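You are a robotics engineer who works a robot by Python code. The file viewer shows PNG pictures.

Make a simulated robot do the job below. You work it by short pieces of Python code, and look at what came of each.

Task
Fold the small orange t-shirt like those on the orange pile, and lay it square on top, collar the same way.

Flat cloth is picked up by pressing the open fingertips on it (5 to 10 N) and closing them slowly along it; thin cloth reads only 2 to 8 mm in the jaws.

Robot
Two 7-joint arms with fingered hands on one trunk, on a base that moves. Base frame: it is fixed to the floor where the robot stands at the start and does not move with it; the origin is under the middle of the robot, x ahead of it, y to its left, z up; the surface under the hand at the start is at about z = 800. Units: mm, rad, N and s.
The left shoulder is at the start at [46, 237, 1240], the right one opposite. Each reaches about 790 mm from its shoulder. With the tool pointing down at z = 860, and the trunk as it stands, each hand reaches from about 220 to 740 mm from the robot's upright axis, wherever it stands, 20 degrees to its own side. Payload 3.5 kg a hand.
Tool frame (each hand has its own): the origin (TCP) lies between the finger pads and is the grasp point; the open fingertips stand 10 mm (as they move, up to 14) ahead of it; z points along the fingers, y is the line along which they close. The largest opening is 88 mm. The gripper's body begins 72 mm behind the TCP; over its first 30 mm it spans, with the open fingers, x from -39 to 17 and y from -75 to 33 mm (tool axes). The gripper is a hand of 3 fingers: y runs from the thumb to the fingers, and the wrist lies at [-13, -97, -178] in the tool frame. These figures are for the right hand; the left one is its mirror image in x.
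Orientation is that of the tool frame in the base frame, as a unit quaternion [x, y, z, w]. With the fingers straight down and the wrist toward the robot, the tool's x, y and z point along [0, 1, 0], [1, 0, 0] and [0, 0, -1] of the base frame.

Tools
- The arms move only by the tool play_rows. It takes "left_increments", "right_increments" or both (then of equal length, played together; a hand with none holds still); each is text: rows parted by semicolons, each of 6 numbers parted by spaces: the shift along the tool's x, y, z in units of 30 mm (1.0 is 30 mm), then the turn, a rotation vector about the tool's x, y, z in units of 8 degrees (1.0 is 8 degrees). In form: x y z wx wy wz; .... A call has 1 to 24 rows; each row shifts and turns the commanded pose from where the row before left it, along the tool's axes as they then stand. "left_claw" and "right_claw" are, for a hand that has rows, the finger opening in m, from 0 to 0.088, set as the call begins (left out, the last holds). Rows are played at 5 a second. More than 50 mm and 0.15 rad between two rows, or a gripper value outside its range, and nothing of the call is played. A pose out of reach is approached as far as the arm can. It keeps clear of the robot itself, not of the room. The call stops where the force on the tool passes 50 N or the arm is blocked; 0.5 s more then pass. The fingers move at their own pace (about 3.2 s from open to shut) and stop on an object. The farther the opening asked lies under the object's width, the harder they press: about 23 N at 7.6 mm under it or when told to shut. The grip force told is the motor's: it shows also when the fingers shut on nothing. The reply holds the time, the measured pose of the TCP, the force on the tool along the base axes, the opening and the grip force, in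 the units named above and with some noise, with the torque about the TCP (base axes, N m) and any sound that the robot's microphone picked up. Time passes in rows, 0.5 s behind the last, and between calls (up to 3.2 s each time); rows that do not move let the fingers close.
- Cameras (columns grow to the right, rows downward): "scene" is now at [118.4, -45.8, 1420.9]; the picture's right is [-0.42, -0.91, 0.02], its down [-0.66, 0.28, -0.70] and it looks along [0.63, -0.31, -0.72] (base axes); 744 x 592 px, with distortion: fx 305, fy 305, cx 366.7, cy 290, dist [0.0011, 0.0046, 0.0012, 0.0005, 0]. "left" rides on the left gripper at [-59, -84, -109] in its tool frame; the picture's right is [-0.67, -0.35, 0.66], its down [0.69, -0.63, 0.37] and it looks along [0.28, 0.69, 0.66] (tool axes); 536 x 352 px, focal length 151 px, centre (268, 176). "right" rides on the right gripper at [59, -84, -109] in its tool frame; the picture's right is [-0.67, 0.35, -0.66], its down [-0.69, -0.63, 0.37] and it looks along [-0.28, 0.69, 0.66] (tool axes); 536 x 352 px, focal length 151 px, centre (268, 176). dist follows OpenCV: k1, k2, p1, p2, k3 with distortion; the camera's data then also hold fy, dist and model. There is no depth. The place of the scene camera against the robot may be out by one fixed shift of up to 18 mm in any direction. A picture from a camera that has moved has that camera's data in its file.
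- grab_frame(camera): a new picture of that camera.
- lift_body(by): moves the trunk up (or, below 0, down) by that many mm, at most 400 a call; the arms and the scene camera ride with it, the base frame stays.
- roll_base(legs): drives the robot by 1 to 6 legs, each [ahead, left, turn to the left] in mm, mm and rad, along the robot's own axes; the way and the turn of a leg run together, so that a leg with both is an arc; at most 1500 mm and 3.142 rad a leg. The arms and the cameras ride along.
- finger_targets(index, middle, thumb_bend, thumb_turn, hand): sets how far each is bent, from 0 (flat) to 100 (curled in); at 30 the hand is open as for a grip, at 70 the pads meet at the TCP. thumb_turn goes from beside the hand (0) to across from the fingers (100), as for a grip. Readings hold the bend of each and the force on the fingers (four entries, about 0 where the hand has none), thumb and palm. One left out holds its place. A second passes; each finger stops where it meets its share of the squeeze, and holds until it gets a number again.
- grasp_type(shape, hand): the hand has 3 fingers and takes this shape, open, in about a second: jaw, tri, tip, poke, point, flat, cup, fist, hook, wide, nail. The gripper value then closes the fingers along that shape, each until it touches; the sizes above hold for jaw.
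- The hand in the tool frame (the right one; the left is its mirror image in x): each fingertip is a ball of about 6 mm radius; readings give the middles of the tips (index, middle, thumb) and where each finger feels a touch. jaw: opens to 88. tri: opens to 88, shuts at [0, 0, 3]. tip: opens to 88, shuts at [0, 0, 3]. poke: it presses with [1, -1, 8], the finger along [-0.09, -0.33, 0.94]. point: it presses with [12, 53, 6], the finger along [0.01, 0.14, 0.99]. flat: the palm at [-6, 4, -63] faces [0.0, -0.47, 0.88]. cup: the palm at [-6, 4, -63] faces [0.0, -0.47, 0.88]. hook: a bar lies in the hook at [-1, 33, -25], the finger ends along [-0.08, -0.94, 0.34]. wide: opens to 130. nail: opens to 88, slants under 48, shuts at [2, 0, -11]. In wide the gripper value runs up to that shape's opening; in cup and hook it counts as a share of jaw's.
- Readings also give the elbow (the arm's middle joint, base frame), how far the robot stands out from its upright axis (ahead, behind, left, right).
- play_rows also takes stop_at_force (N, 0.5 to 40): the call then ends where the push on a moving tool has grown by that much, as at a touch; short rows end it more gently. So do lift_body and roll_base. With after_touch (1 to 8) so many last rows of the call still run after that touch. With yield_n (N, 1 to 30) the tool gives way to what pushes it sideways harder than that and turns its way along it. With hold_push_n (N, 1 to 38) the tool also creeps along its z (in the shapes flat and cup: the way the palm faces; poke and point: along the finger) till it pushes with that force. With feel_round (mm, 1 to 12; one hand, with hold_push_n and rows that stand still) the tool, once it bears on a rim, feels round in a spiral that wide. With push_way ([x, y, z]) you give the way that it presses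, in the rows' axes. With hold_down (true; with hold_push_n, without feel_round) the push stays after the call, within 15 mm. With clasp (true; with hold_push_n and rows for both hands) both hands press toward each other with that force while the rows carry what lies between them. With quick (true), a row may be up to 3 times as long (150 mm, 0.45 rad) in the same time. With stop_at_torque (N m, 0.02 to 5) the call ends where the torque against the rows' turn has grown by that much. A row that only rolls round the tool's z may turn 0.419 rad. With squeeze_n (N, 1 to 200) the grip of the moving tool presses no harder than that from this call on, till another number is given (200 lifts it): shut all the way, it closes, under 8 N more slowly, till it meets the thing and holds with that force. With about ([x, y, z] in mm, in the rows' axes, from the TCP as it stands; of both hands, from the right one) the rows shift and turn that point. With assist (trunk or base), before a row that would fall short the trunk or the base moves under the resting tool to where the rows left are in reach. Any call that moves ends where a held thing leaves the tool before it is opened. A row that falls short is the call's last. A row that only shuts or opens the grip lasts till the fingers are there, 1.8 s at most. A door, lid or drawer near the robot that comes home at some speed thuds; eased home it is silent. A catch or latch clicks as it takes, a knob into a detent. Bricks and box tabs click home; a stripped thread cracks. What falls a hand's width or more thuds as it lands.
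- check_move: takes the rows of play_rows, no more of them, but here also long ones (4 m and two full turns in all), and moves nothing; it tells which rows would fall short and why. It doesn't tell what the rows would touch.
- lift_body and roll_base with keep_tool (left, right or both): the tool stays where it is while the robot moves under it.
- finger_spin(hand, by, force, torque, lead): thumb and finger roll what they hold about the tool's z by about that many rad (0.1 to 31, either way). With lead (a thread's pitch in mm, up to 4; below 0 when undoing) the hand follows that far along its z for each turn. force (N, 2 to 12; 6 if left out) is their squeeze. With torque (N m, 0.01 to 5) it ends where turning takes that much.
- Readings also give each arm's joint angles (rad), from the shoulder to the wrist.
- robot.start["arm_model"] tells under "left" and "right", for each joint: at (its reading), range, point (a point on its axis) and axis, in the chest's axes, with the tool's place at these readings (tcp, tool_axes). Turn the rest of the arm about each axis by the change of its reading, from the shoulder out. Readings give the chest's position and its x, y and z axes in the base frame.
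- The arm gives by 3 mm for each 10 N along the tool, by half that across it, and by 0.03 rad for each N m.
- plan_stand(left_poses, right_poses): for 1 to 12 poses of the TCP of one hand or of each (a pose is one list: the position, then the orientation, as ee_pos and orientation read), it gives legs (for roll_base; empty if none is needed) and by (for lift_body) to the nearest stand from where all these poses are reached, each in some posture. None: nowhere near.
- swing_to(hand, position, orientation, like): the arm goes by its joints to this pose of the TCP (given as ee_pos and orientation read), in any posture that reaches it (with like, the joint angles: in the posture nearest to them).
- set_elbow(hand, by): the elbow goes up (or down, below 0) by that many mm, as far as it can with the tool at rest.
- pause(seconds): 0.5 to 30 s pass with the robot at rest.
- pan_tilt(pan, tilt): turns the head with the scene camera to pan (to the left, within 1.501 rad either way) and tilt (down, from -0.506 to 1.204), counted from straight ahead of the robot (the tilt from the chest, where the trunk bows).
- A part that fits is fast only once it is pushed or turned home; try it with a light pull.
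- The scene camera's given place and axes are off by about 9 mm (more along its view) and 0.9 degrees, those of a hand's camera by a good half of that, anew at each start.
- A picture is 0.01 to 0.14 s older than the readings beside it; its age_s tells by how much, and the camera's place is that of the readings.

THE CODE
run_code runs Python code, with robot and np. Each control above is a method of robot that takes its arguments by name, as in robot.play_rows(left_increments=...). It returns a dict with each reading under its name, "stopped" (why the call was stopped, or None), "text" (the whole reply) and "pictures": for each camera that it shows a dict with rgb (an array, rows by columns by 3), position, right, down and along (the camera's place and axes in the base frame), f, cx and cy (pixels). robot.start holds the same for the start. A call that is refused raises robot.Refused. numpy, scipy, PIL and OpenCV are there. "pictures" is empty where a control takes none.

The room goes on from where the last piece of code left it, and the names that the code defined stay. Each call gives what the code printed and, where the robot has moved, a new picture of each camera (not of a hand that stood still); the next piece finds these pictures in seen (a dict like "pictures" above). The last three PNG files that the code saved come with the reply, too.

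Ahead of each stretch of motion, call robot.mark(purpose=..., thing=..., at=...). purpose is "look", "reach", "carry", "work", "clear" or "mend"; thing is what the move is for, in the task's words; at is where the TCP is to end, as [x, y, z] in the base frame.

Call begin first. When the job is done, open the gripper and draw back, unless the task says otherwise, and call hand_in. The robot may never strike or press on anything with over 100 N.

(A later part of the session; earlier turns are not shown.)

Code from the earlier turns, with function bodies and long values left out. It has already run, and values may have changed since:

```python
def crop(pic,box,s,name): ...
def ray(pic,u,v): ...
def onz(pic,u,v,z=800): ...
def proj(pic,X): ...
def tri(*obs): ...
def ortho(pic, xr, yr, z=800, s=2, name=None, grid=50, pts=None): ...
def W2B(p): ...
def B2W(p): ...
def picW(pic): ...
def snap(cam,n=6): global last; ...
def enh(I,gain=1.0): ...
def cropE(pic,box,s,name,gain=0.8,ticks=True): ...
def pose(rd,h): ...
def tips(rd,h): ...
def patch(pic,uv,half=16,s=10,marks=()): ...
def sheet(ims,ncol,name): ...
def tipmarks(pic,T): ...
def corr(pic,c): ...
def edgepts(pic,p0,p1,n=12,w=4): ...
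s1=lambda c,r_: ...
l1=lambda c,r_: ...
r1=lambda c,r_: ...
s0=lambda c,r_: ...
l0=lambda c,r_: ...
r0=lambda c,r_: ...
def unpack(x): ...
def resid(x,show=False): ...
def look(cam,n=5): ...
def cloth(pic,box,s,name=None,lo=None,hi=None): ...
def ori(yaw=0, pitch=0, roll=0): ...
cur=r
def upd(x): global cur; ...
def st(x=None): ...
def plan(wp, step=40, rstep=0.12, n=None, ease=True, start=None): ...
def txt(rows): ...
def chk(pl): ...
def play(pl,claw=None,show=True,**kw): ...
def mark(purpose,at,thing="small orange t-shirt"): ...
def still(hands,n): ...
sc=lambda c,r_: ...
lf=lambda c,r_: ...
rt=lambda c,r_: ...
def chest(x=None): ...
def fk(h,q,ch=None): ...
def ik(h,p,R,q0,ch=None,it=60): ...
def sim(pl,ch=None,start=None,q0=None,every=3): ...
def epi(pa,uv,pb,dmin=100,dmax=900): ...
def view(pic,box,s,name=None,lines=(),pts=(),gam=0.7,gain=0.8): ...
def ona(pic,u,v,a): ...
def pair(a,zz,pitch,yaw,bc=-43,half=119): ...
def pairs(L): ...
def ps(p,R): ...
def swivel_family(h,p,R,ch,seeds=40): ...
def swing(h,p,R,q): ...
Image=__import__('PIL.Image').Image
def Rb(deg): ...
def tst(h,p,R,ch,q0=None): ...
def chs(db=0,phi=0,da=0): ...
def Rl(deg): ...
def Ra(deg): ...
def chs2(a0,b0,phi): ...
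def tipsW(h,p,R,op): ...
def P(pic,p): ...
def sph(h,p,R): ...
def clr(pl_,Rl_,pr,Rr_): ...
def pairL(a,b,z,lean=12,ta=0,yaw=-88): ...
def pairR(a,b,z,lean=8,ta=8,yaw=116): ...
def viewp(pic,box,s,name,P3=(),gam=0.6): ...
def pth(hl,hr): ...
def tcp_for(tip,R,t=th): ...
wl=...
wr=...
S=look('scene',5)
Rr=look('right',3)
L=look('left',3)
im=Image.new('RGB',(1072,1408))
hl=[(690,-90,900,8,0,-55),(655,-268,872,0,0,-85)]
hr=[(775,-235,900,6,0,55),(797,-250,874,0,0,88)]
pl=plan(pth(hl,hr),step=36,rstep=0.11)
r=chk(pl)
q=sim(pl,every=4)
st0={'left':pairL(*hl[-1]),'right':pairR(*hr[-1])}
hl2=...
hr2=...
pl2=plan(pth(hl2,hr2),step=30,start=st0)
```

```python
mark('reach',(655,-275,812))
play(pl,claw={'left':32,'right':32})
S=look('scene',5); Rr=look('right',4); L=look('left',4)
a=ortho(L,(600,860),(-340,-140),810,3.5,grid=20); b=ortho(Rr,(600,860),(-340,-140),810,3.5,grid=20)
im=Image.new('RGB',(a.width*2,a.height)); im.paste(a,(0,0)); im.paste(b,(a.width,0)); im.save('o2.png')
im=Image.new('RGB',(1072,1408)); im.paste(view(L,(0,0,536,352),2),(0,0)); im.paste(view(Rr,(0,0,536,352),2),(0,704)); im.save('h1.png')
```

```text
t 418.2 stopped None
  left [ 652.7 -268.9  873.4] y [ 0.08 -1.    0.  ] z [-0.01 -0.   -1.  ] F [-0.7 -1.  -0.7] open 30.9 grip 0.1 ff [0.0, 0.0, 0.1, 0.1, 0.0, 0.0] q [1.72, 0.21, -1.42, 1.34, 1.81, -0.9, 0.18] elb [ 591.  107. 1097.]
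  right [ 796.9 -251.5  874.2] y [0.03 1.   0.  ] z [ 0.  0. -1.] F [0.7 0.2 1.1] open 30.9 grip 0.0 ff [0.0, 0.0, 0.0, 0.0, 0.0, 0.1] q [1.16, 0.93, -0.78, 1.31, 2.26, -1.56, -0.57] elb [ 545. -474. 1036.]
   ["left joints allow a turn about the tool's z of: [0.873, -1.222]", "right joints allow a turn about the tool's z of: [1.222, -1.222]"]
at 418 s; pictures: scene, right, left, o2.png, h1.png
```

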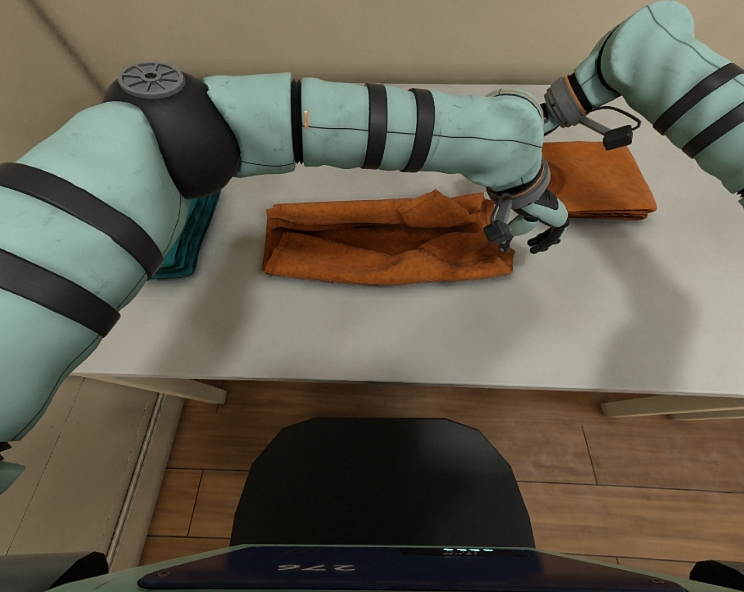

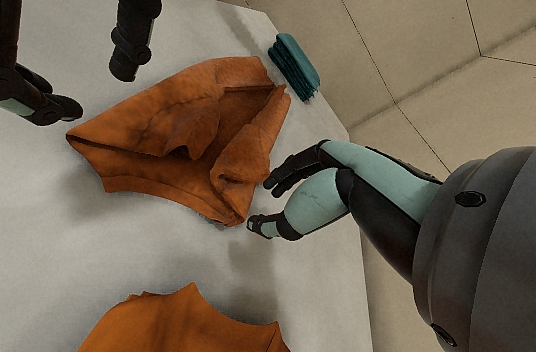

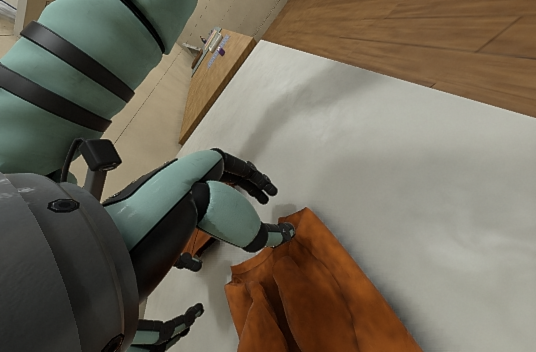

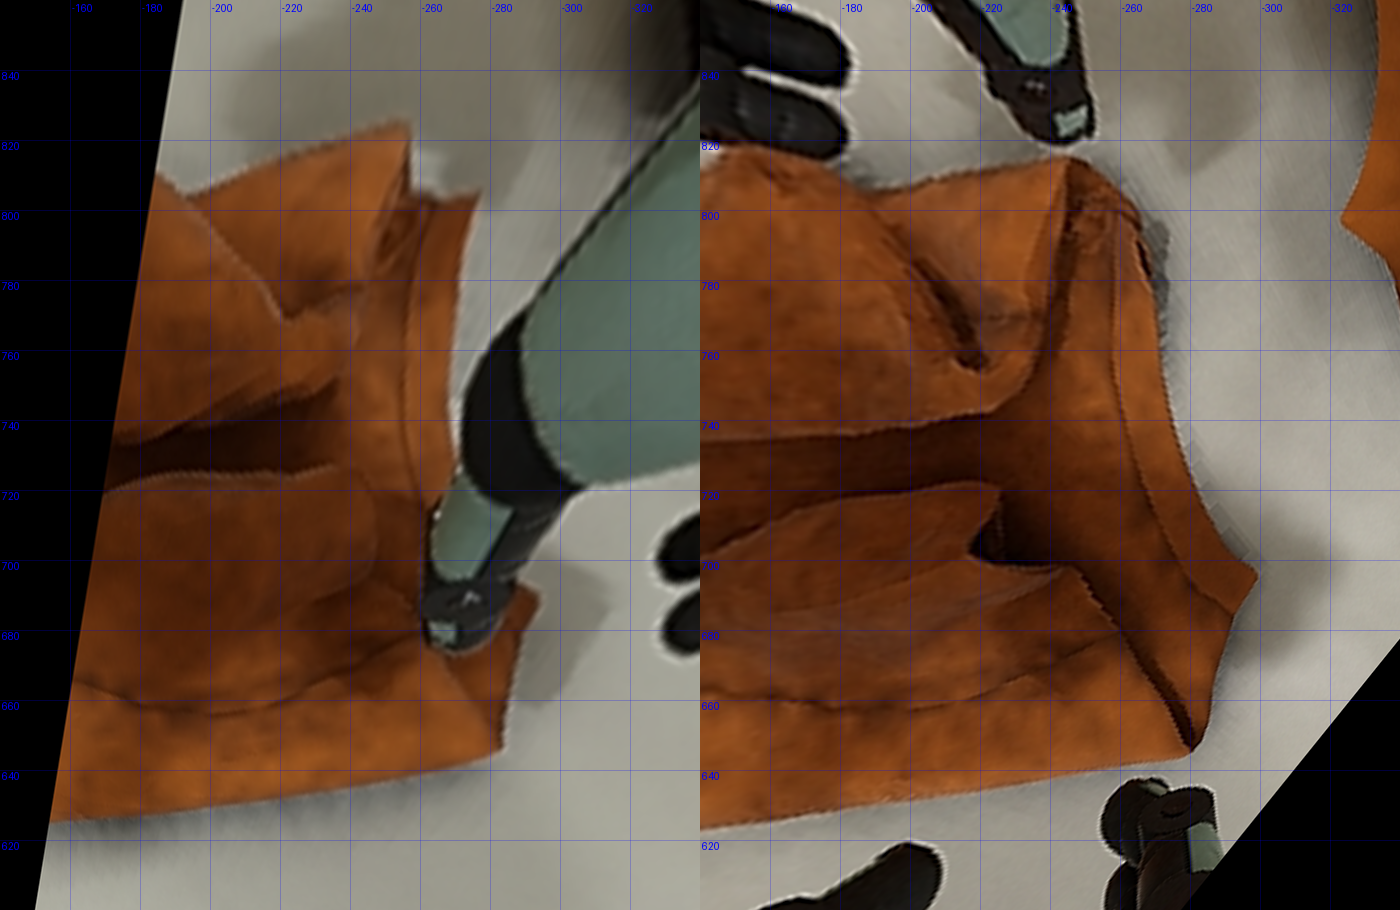

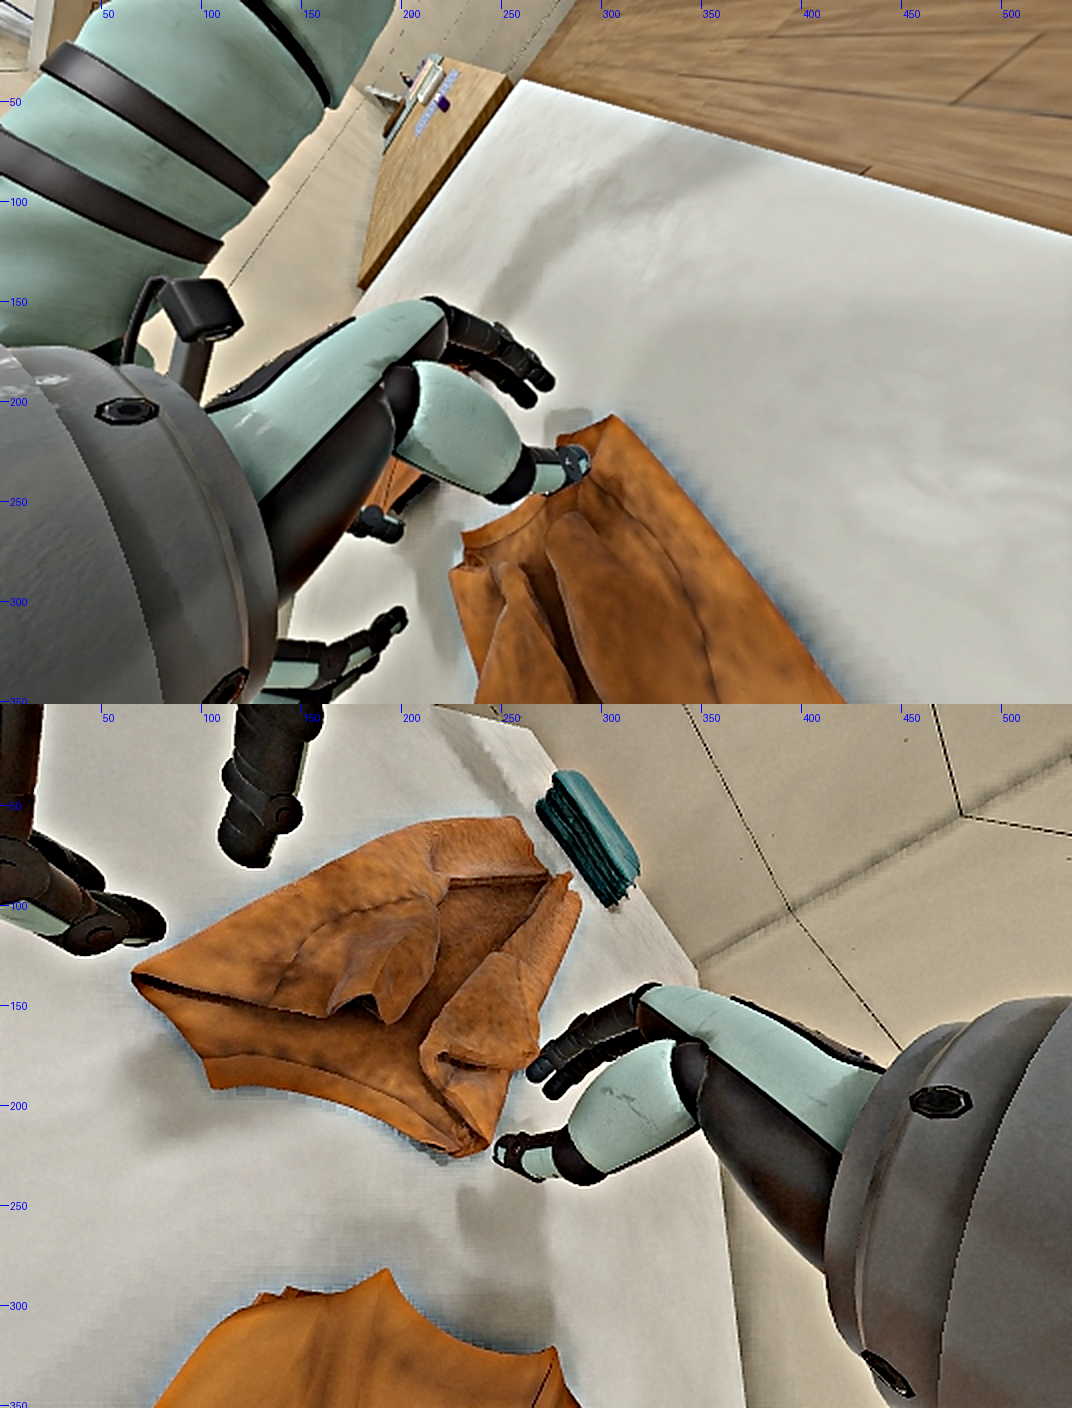

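```python
im=Image.new('RGB',(1600,900)); im.paste(view(L,(205,245,285,335),10),(0,0)); im.paste(view(Rr,(195,155,275,245),10),(800,0)); im.save('h1.png')
print('near corner',tri((L,305,206.5),(Rr,65.5,134.5)))
print('near neck',tri((L,277.5,217),(Rr,105,191.5)))
print('far corner',tri((L,224,284),(Rr,243,219)))
print('far neck',tri((L,230,266),(Rr,226,224)))
```

```text
near corner (array([ 646.6, -282.1,  812.3]), [0.7, 0.7])
near neck (array([ 693.5, -298.4,  804.6]), [0.2, 0.2])
far corner (array([ 806.4, -253.2,  823.3]), [0.5, 0.5])
far neck (array([ 790.9, -270.1,  822.5]), [1.4, 1.4])
at 418 s; pictures: h1.png
```

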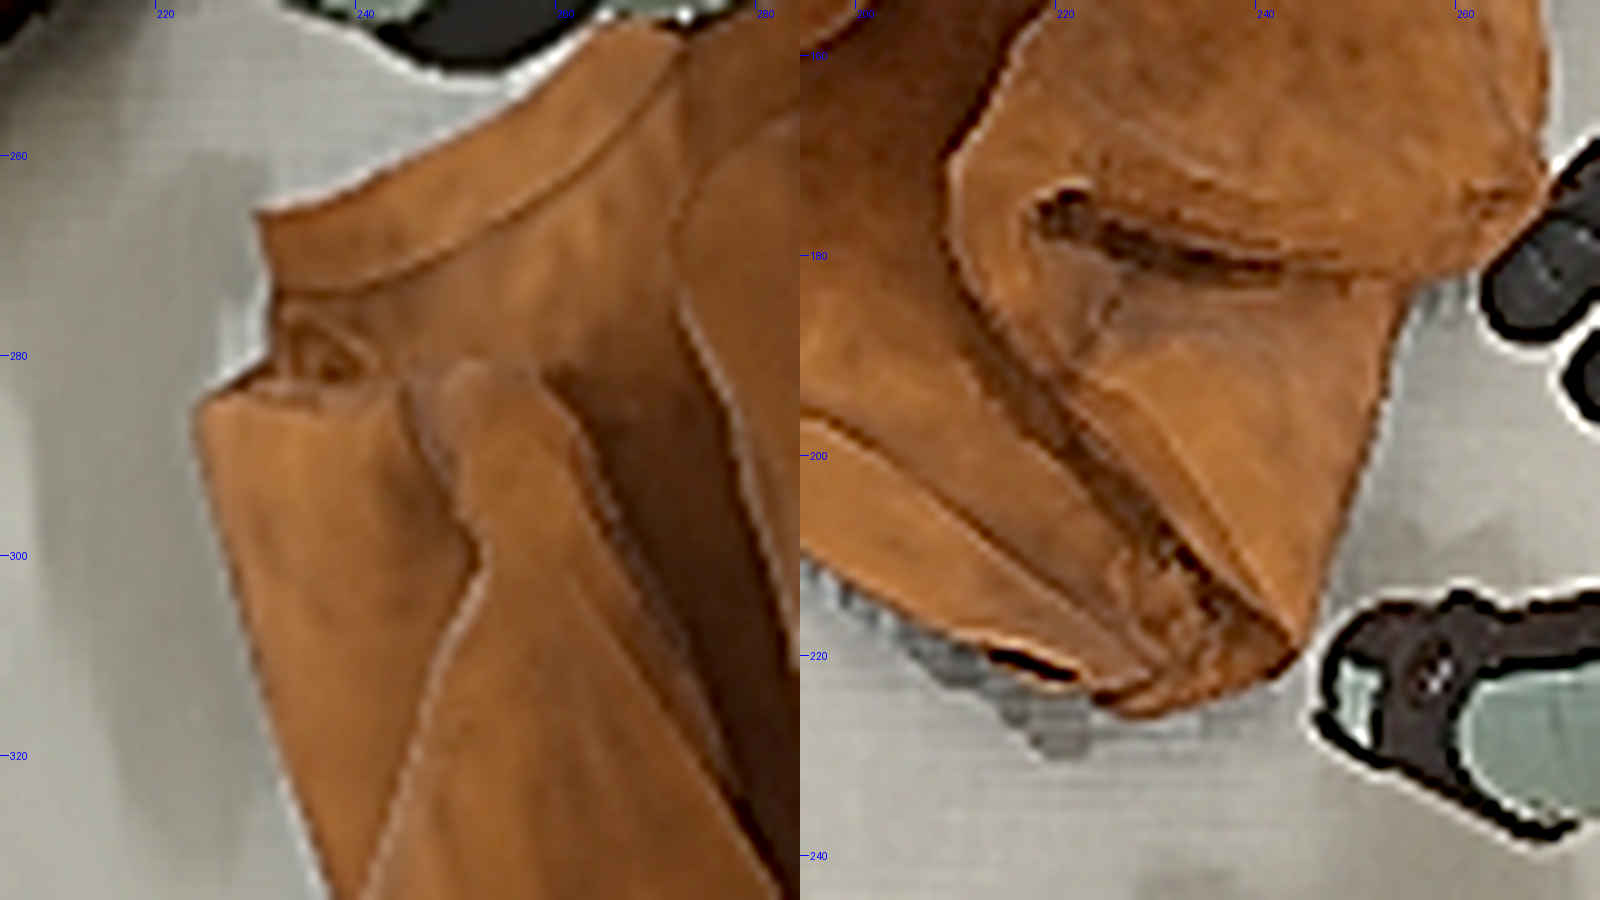

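```python
hl=[(660,-277,842,0,0,-90),(661,-278,820,0,0,-90)]
hr=[(794,-256,846,0,0,90),(794,-255,821,0,0,90)]
pl=plan(pth(hl,hr),step=12)
print(clr(*pairL(*hl[-1]),*pairR(*hr[-1])))
r=chk(pl)
if 'every row is in reach' in r['text']:
    play(pl,claw={'left':32,'right':40},show=False)
    play(still(['left','right'],8),hold_push_n=6)
    print(tips(cur,'left').round(),tips(cur,'right').round())
    Rr=look('right',3); L=look('left',3)
    im=Image.new('RGB',(1400,900)); im.paste(view(L,(230,140,370,320),5),(0,0)); im.paste(view(Rr,(170,120,310,300),5),(700,0)); im.save('h1.png')
    view(Rr,(0,40,200,200),5,'s1.png')
```

```text
(np.float64(32.0), 8, 14)
6 rows: every row is in reach
left fingertips at the last pose, as now bent (base frame): [[593.0, -410.0, 817.0], [607.0, -413.0, 817.0], [606.0, -369.0, 817.0]]
right fingertips at the last pose, as now bent (base frame): [[735.0, -368.0, 818.0], [749.0, -371.0, 818.0], [732.0, -413.0, 819.0]]
t 421.7 stopped None
  left [ 661.3 -277.8  812. ] y [-0. -1. -0.] z [ 0.01  0.   -1.  ] F [ 0.4 -1.2  5.4] open 32.3 grip 0.0 ff [0.1, 0.0, 0.0, 0.0, 0.0, 0.1] q [1.58, 0.08, -1.4, 1.13, 1.83, -0.9, -0.09] elb [ 578.   86. 1048.]
  right [ 793.6 -254.4  814.1] y [ 0.  1. -0.] z [ 0. -0. -1.] F [2.  1.  4.6] open 38.8 grip 0.1 ff [0.0, 0.0, 0.0, 0.0, 0.0, 0.1] q [1.08, 0.86, -0.77, 1.23, 2.2, -1.52, -0.71] elb [ 540. -464. 1005.]
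   ["left joints allow a turn about the tool's z of: [0.524, -1.396]", "right joints allow a turn about the tool's z of: [1.047, -1.047]"]
[[ 657. -299.  809.]
 [ 671. -299.  809.]
 [ 661. -255.  810.]] [[ 788. -228.  811.]
 [ 802. -229.  811.]
 [ 794. -282.  811.]]
at 422 s; pictures: scene, right, left, h1.png, s1.png
```

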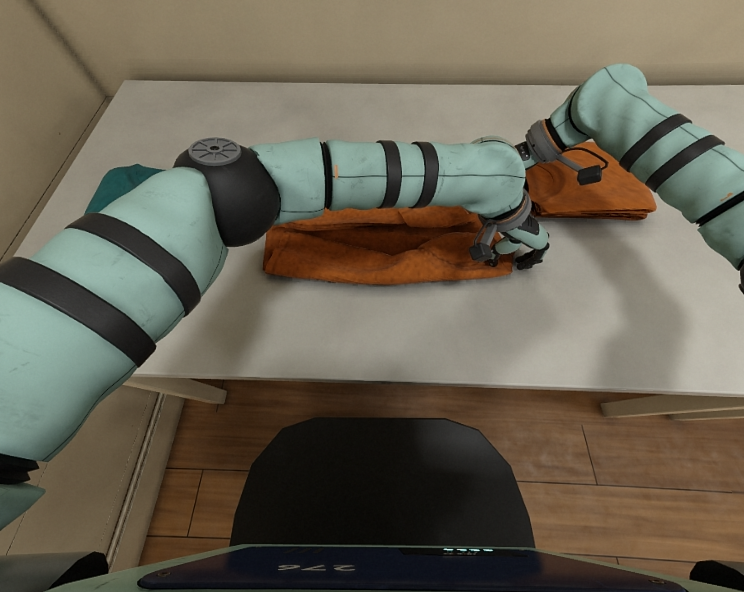

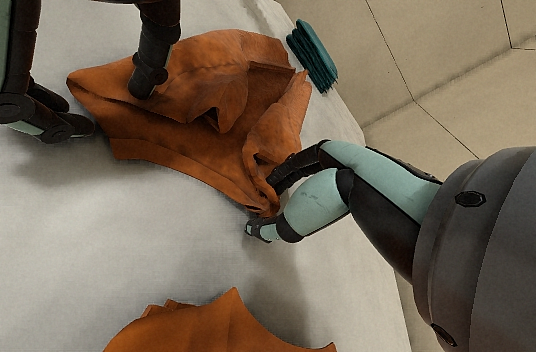

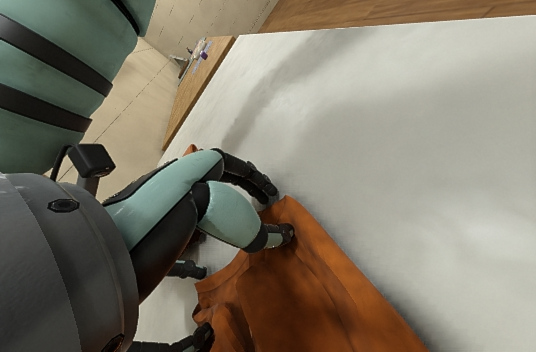

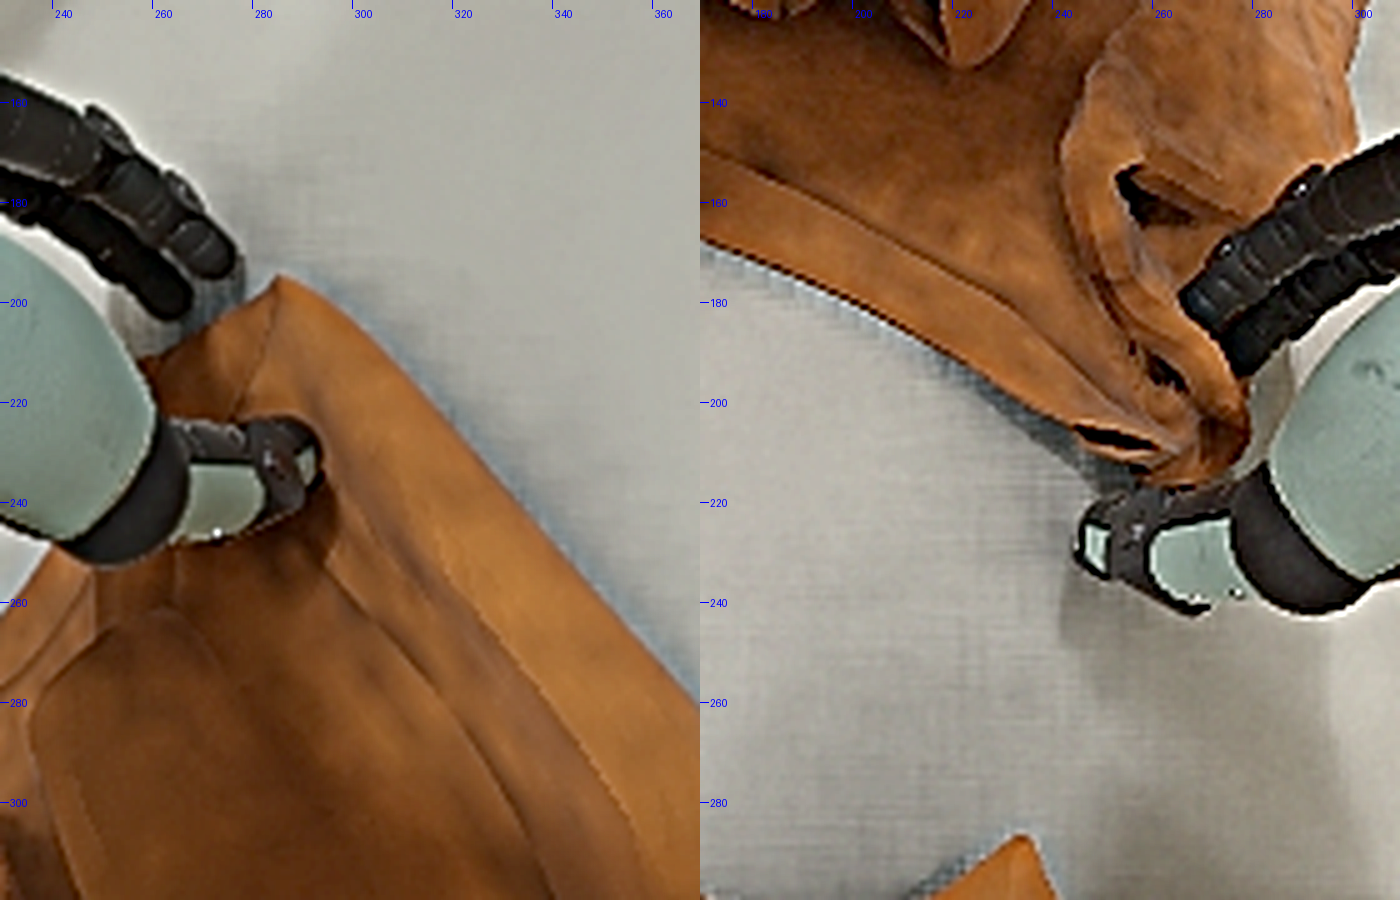

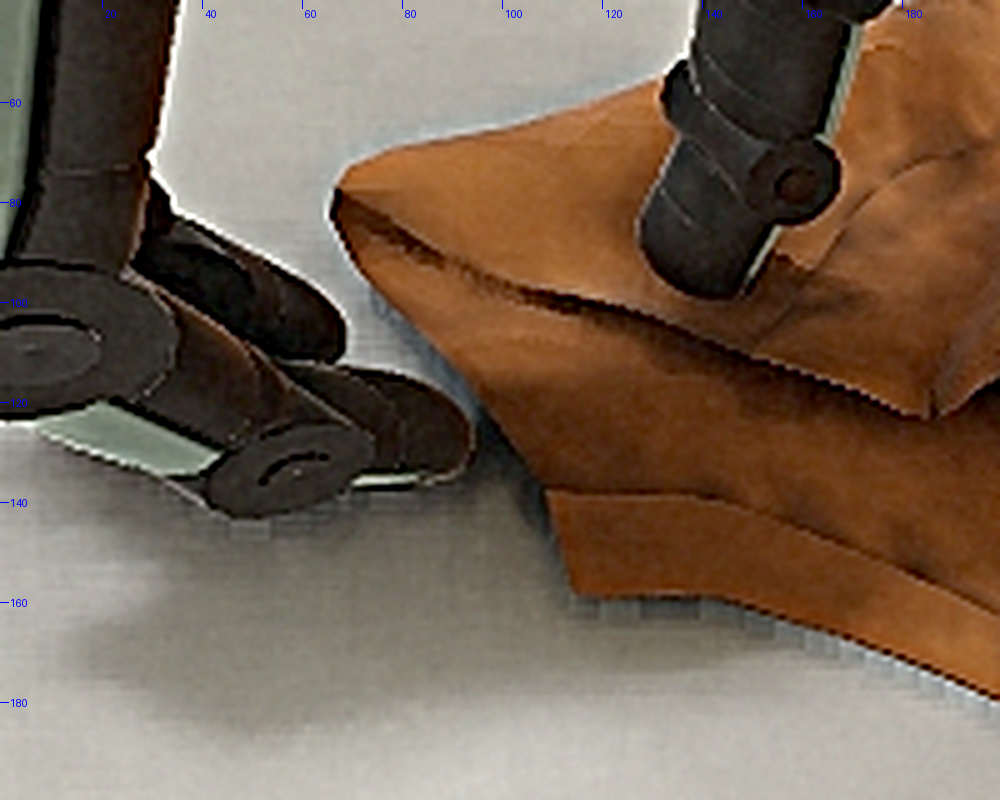

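```python
mark('work',(630,143,848))
play(still(['left','right'],11),claw={'left':0,'right':0},hold_push_n=6,squeeze_n=15)
print(tips(cur,'left').round(),tips(cur,'right').round())
hl=[(660,-272,838,0,0,-90),(658,-258,868,0,-2,-89)]
hr=[(794,-250,840,0,0,90),(793,-238,870,0,-1,90)]
pl=plan(pth(hl,hr),step=11)
play(pl)
S=look('scene',3); Rr=look('right',3); L=look('left',3)
im=Image.new('RGB',(1400,900)); im.paste(view(L,(230,140,370,320),5),(0,0)); im.paste(view(Rr,(170,120,310,300),5),(700,0)); im.save('h1.png')
view(Rr,(0,0,340,260),3.5,'s1.png')
```

```text
t 426.0 stopped None
  left [ 661.4 -277.1  813.2] y [-0. -1. -0.] z [ 0.01  0.   -1.  ] F [0.8 0.2 5.6] open 0.0 grip 15.4 ff [0.0, 0.0, 0.1, 0.1, 0.0, 0.0] q [1.58, 0.09, -1.4, 1.13, 1.82, -0.9, -0.09] elb [ 578.   87. 1049.]
  right [ 793.  -254.5  813.7] y [ 0.  1. -0.] z [ 0. -0. -1.] F [-0.1 -1.8  7.2] open 0.0 grip 14.9 ff [0.1, 0.1, 0.0, 0.0, 0.1, 0.0] q [1.08, 0.86, -0.77, 1.23, 2.2, -1.52, -0.71] elb [ 539. -464. 1005.]
   ["left joints allow a turn about the tool's z of: [0.524, -1.396]", "right joints allow a turn about the tool's z of: [1.047, -1.047]"]
[[ 657. -278.  811.]
 [ 667. -278.  809.]
 [ 662. -267.  808.]] [[ 790. -251.  811.]
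 [ 802. -254.  811.]
 [ 794. -263.  811.]]
t 427.7 stopped None
  left [ 658.1 -258.   865.3] y [ 0.01 -1.    0.03] z [-0.   -0.03 -1.  ] F [0.2 0.  0.2] open 0.0 grip 15.1 ff [0.0, 0.1, 0.0, 0.0, 0.1, 0.0] q [1.64, 0.23, -1.36, 1.34, 1.83, -0.92, 0.04] elb [ 592.  122. 1077.]
  right [ 794.  -238.1  867.7] y [-0.01  1.   -0.01] z [-0.   -0.01 -1.  ] F [-0.2 -0.6  1.1] open 0.0 grip 15.1 ff [0.1, 0.0, 0.0, 0.0, 0.0, 0.0] q [1.17, 0.89, -0.78, 1.31, 2.25, -1.58, -0.57] elb [ 549. -464. 1032.]
   ["left joints allow a turn about the tool's z of: [0.873, -1.571]", "right joints allow a turn about the tool's z of: [1.047, -1.396]"]
at 428 s; pictures: scene, right, left, h1.png, s1.png
```

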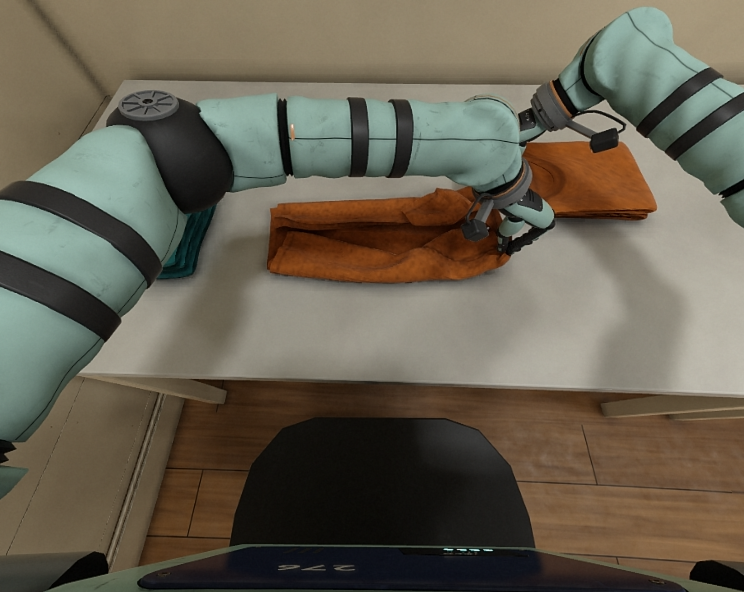

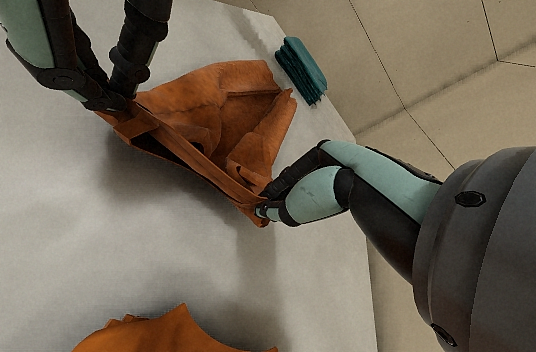

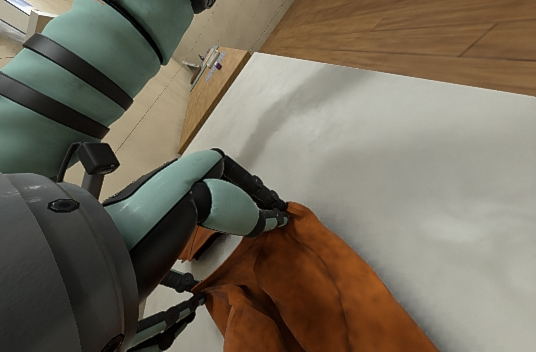

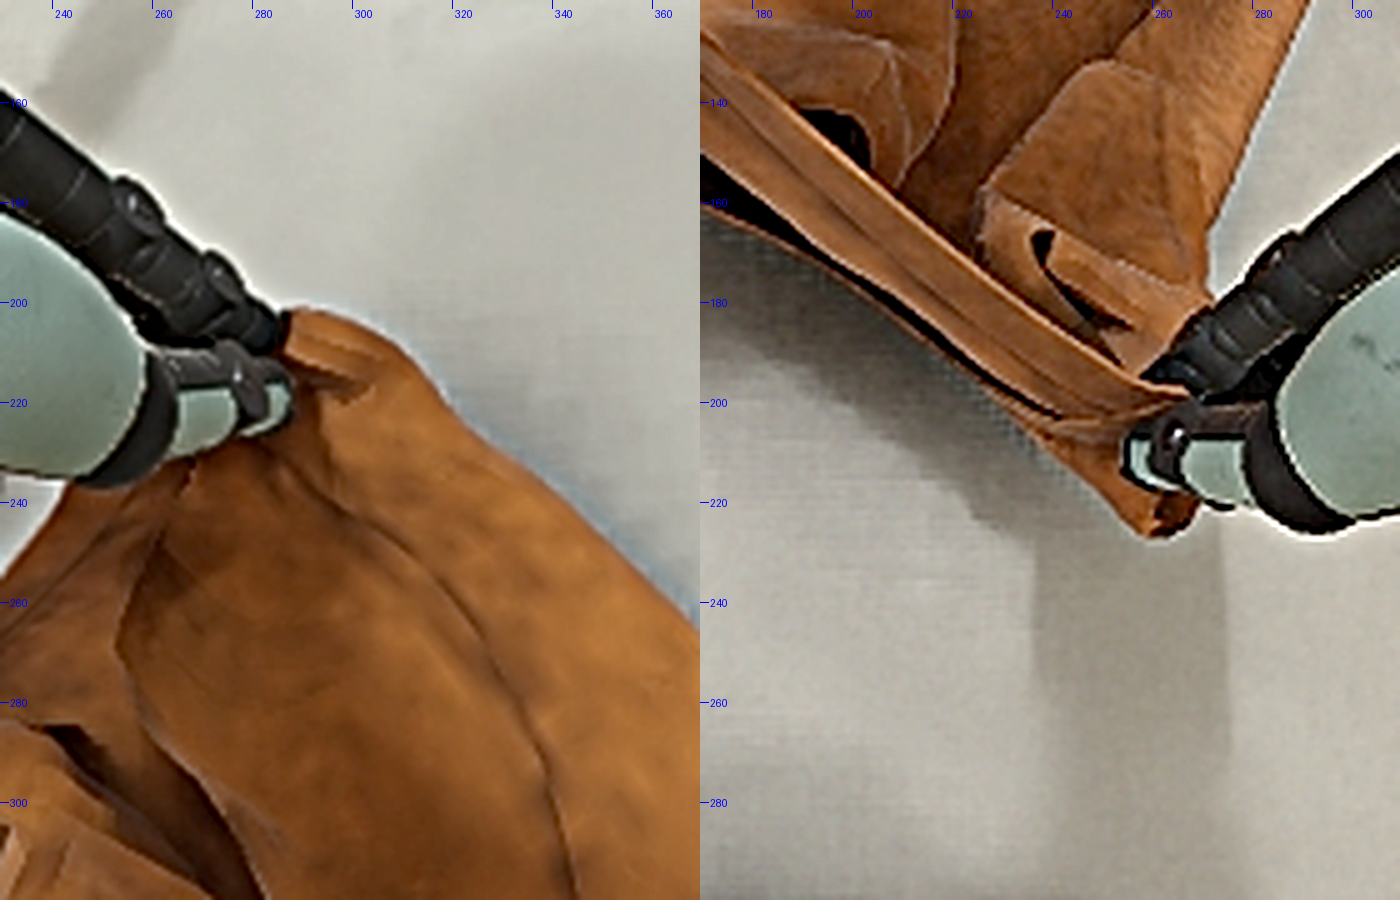

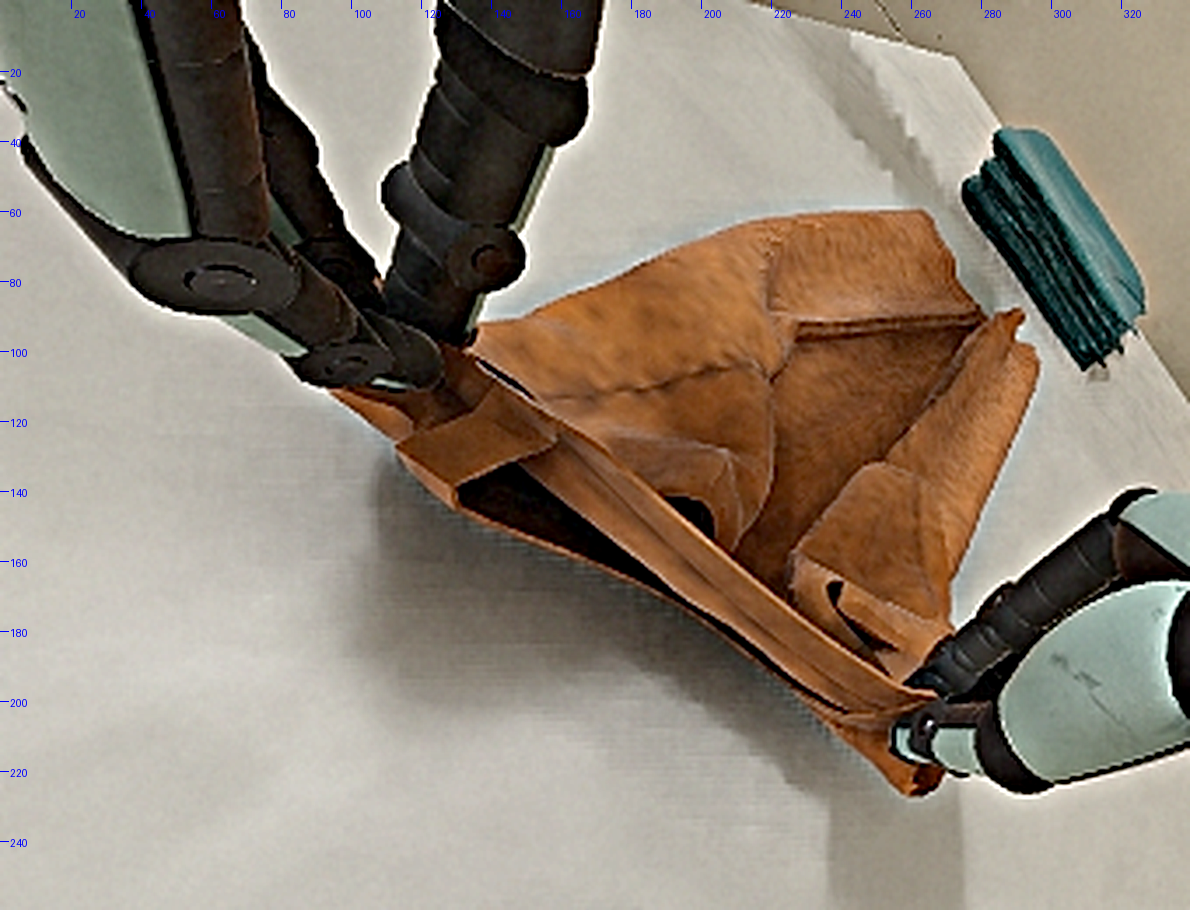

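```python
ortho(S,(560,920),(-350,200),808,2.5,'o0.png')
hl=[(654,-205,925,0,-4,-88),(650,-135,962,1,-7,-87),(646,-65,972,2,-10,-86),(643,0,958,3,-14,-85),(640,62,920,4,-18,-84),(639,100,882,5,-21,-84),(638,117,852,5,-23,-84)]
hr=[(788,-188,925,1,-2,90),(783,-120,960,3,-3,90),(779,-52,968,5,-4,90),(776,12,955,7,-5,90),(773,74,918,9,-6,90),(772,112,882,11,-7,90),(771,129,853,12,-8,90)]
pl=plan(pth(hl,hr),step=24)
print([clr(*pairL(*a_),*pairR(*b_))[0] for a_,b_ in zip(hl,hr)])
r=chk(pl); q=sim(pl,every=30)
if 'every row is in reach' in r['text']:
    play(pl)
    S=look('scene',4); Rr=look('right',3); L=look('left',3)
    ortho(S,(560,920),(-350,200),825,2.5,'o1.png')
    im=Image.new('RGB',(1072,1408)); im.paste(view(L,(0,0,536,352),2),(0,0)); im.paste(view(Rr,(0,0,536,352),2),(0,704)); im.save('h1.png')
```

```text
[np.float64(36.0), np.float64(34.0), np.float64(31.0), np.float64(29.0), np.float64(28.0), np.float64(27.0), np.float64(27.0)]
21 rows: every row is in reach
left fingertips at the last pose, as now bent (base frame): [[641.0, 0.0, 849.0], [652.0, 0.0, 848.0], [647.0, 10.0, 843.0]]
right fingertips at the last pose, as now bent (base frame): [[782.0, -7.0, 846.0], [793.0, -11.0, 850.0], [783.0, -18.0, 849.0]]
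left 0 [ 658. -252.  875.] q [ 1.65  0.26 -1.36  1.37  1.83 -0.93  0.05] margin 0.66 elb [ 595.  128. 1081.] wr [ 668. -148. 1049.] 
left 20 [638. 117. 852.] q [ 0.72  1.32 -0.81  1.96  2.49 -0.81 -1.08] margin 0.38 elb [ 402.  446. 1042.] wr [625. 276. 977.] 
right 0 [ 793. -232.  877.] q [ 1.19  0.89 -0.79  1.31  2.25 -1.59 -0.55] margin 0.61 elb [ 554. -462. 1035.] wr [ 806. -326. 1057.] 
right 20 [771. 129. 853.] q [ 1.6  -0.   -1.08  0.74  1.67 -1.21 -0.31] margin 0.40 elb [ 580. -176. 1055.] wr [ 746.   58. 1041.] 
t 433.1 stopped None
  left [636.2 116.6 851.7] y [ 0.11 -0.91  0.39] z [ 0.09 -0.39 -0.92] F [ 0.6  1.7 -0.6] open 0.0 grip 15.2 ff [0.0, 0.1, 0.0, 0.0, 0.0, 0.0] q [0.72, 1.32, -0.81, 1.98, 2.47, -0.8, -1.06] elb [ 398.  447. 1044.]
  right [773.2 130.8 850.7] y [ 0.    0.99 -0.14] z [ 0.2  -0.14 -0.97] F [0.5 0.1 0.9] open 0.0 grip 15.1 ff [0.0, 0.0, 0.0, 0.0, 0.0, 0.0] q [1.6, -0.01, -1.06, 0.72, 1.66, -1.22, -0.31] elb [ 576. -174. 1056.]
   ["left joints allow a turn about the tool's z of: [1.92, -0.524]", "right joints allow a turn about the tool's z of: [1.571, -0.175]"]
at 435 s; pictures: scene, right, left, o0.png, o1.png, h1.png
```

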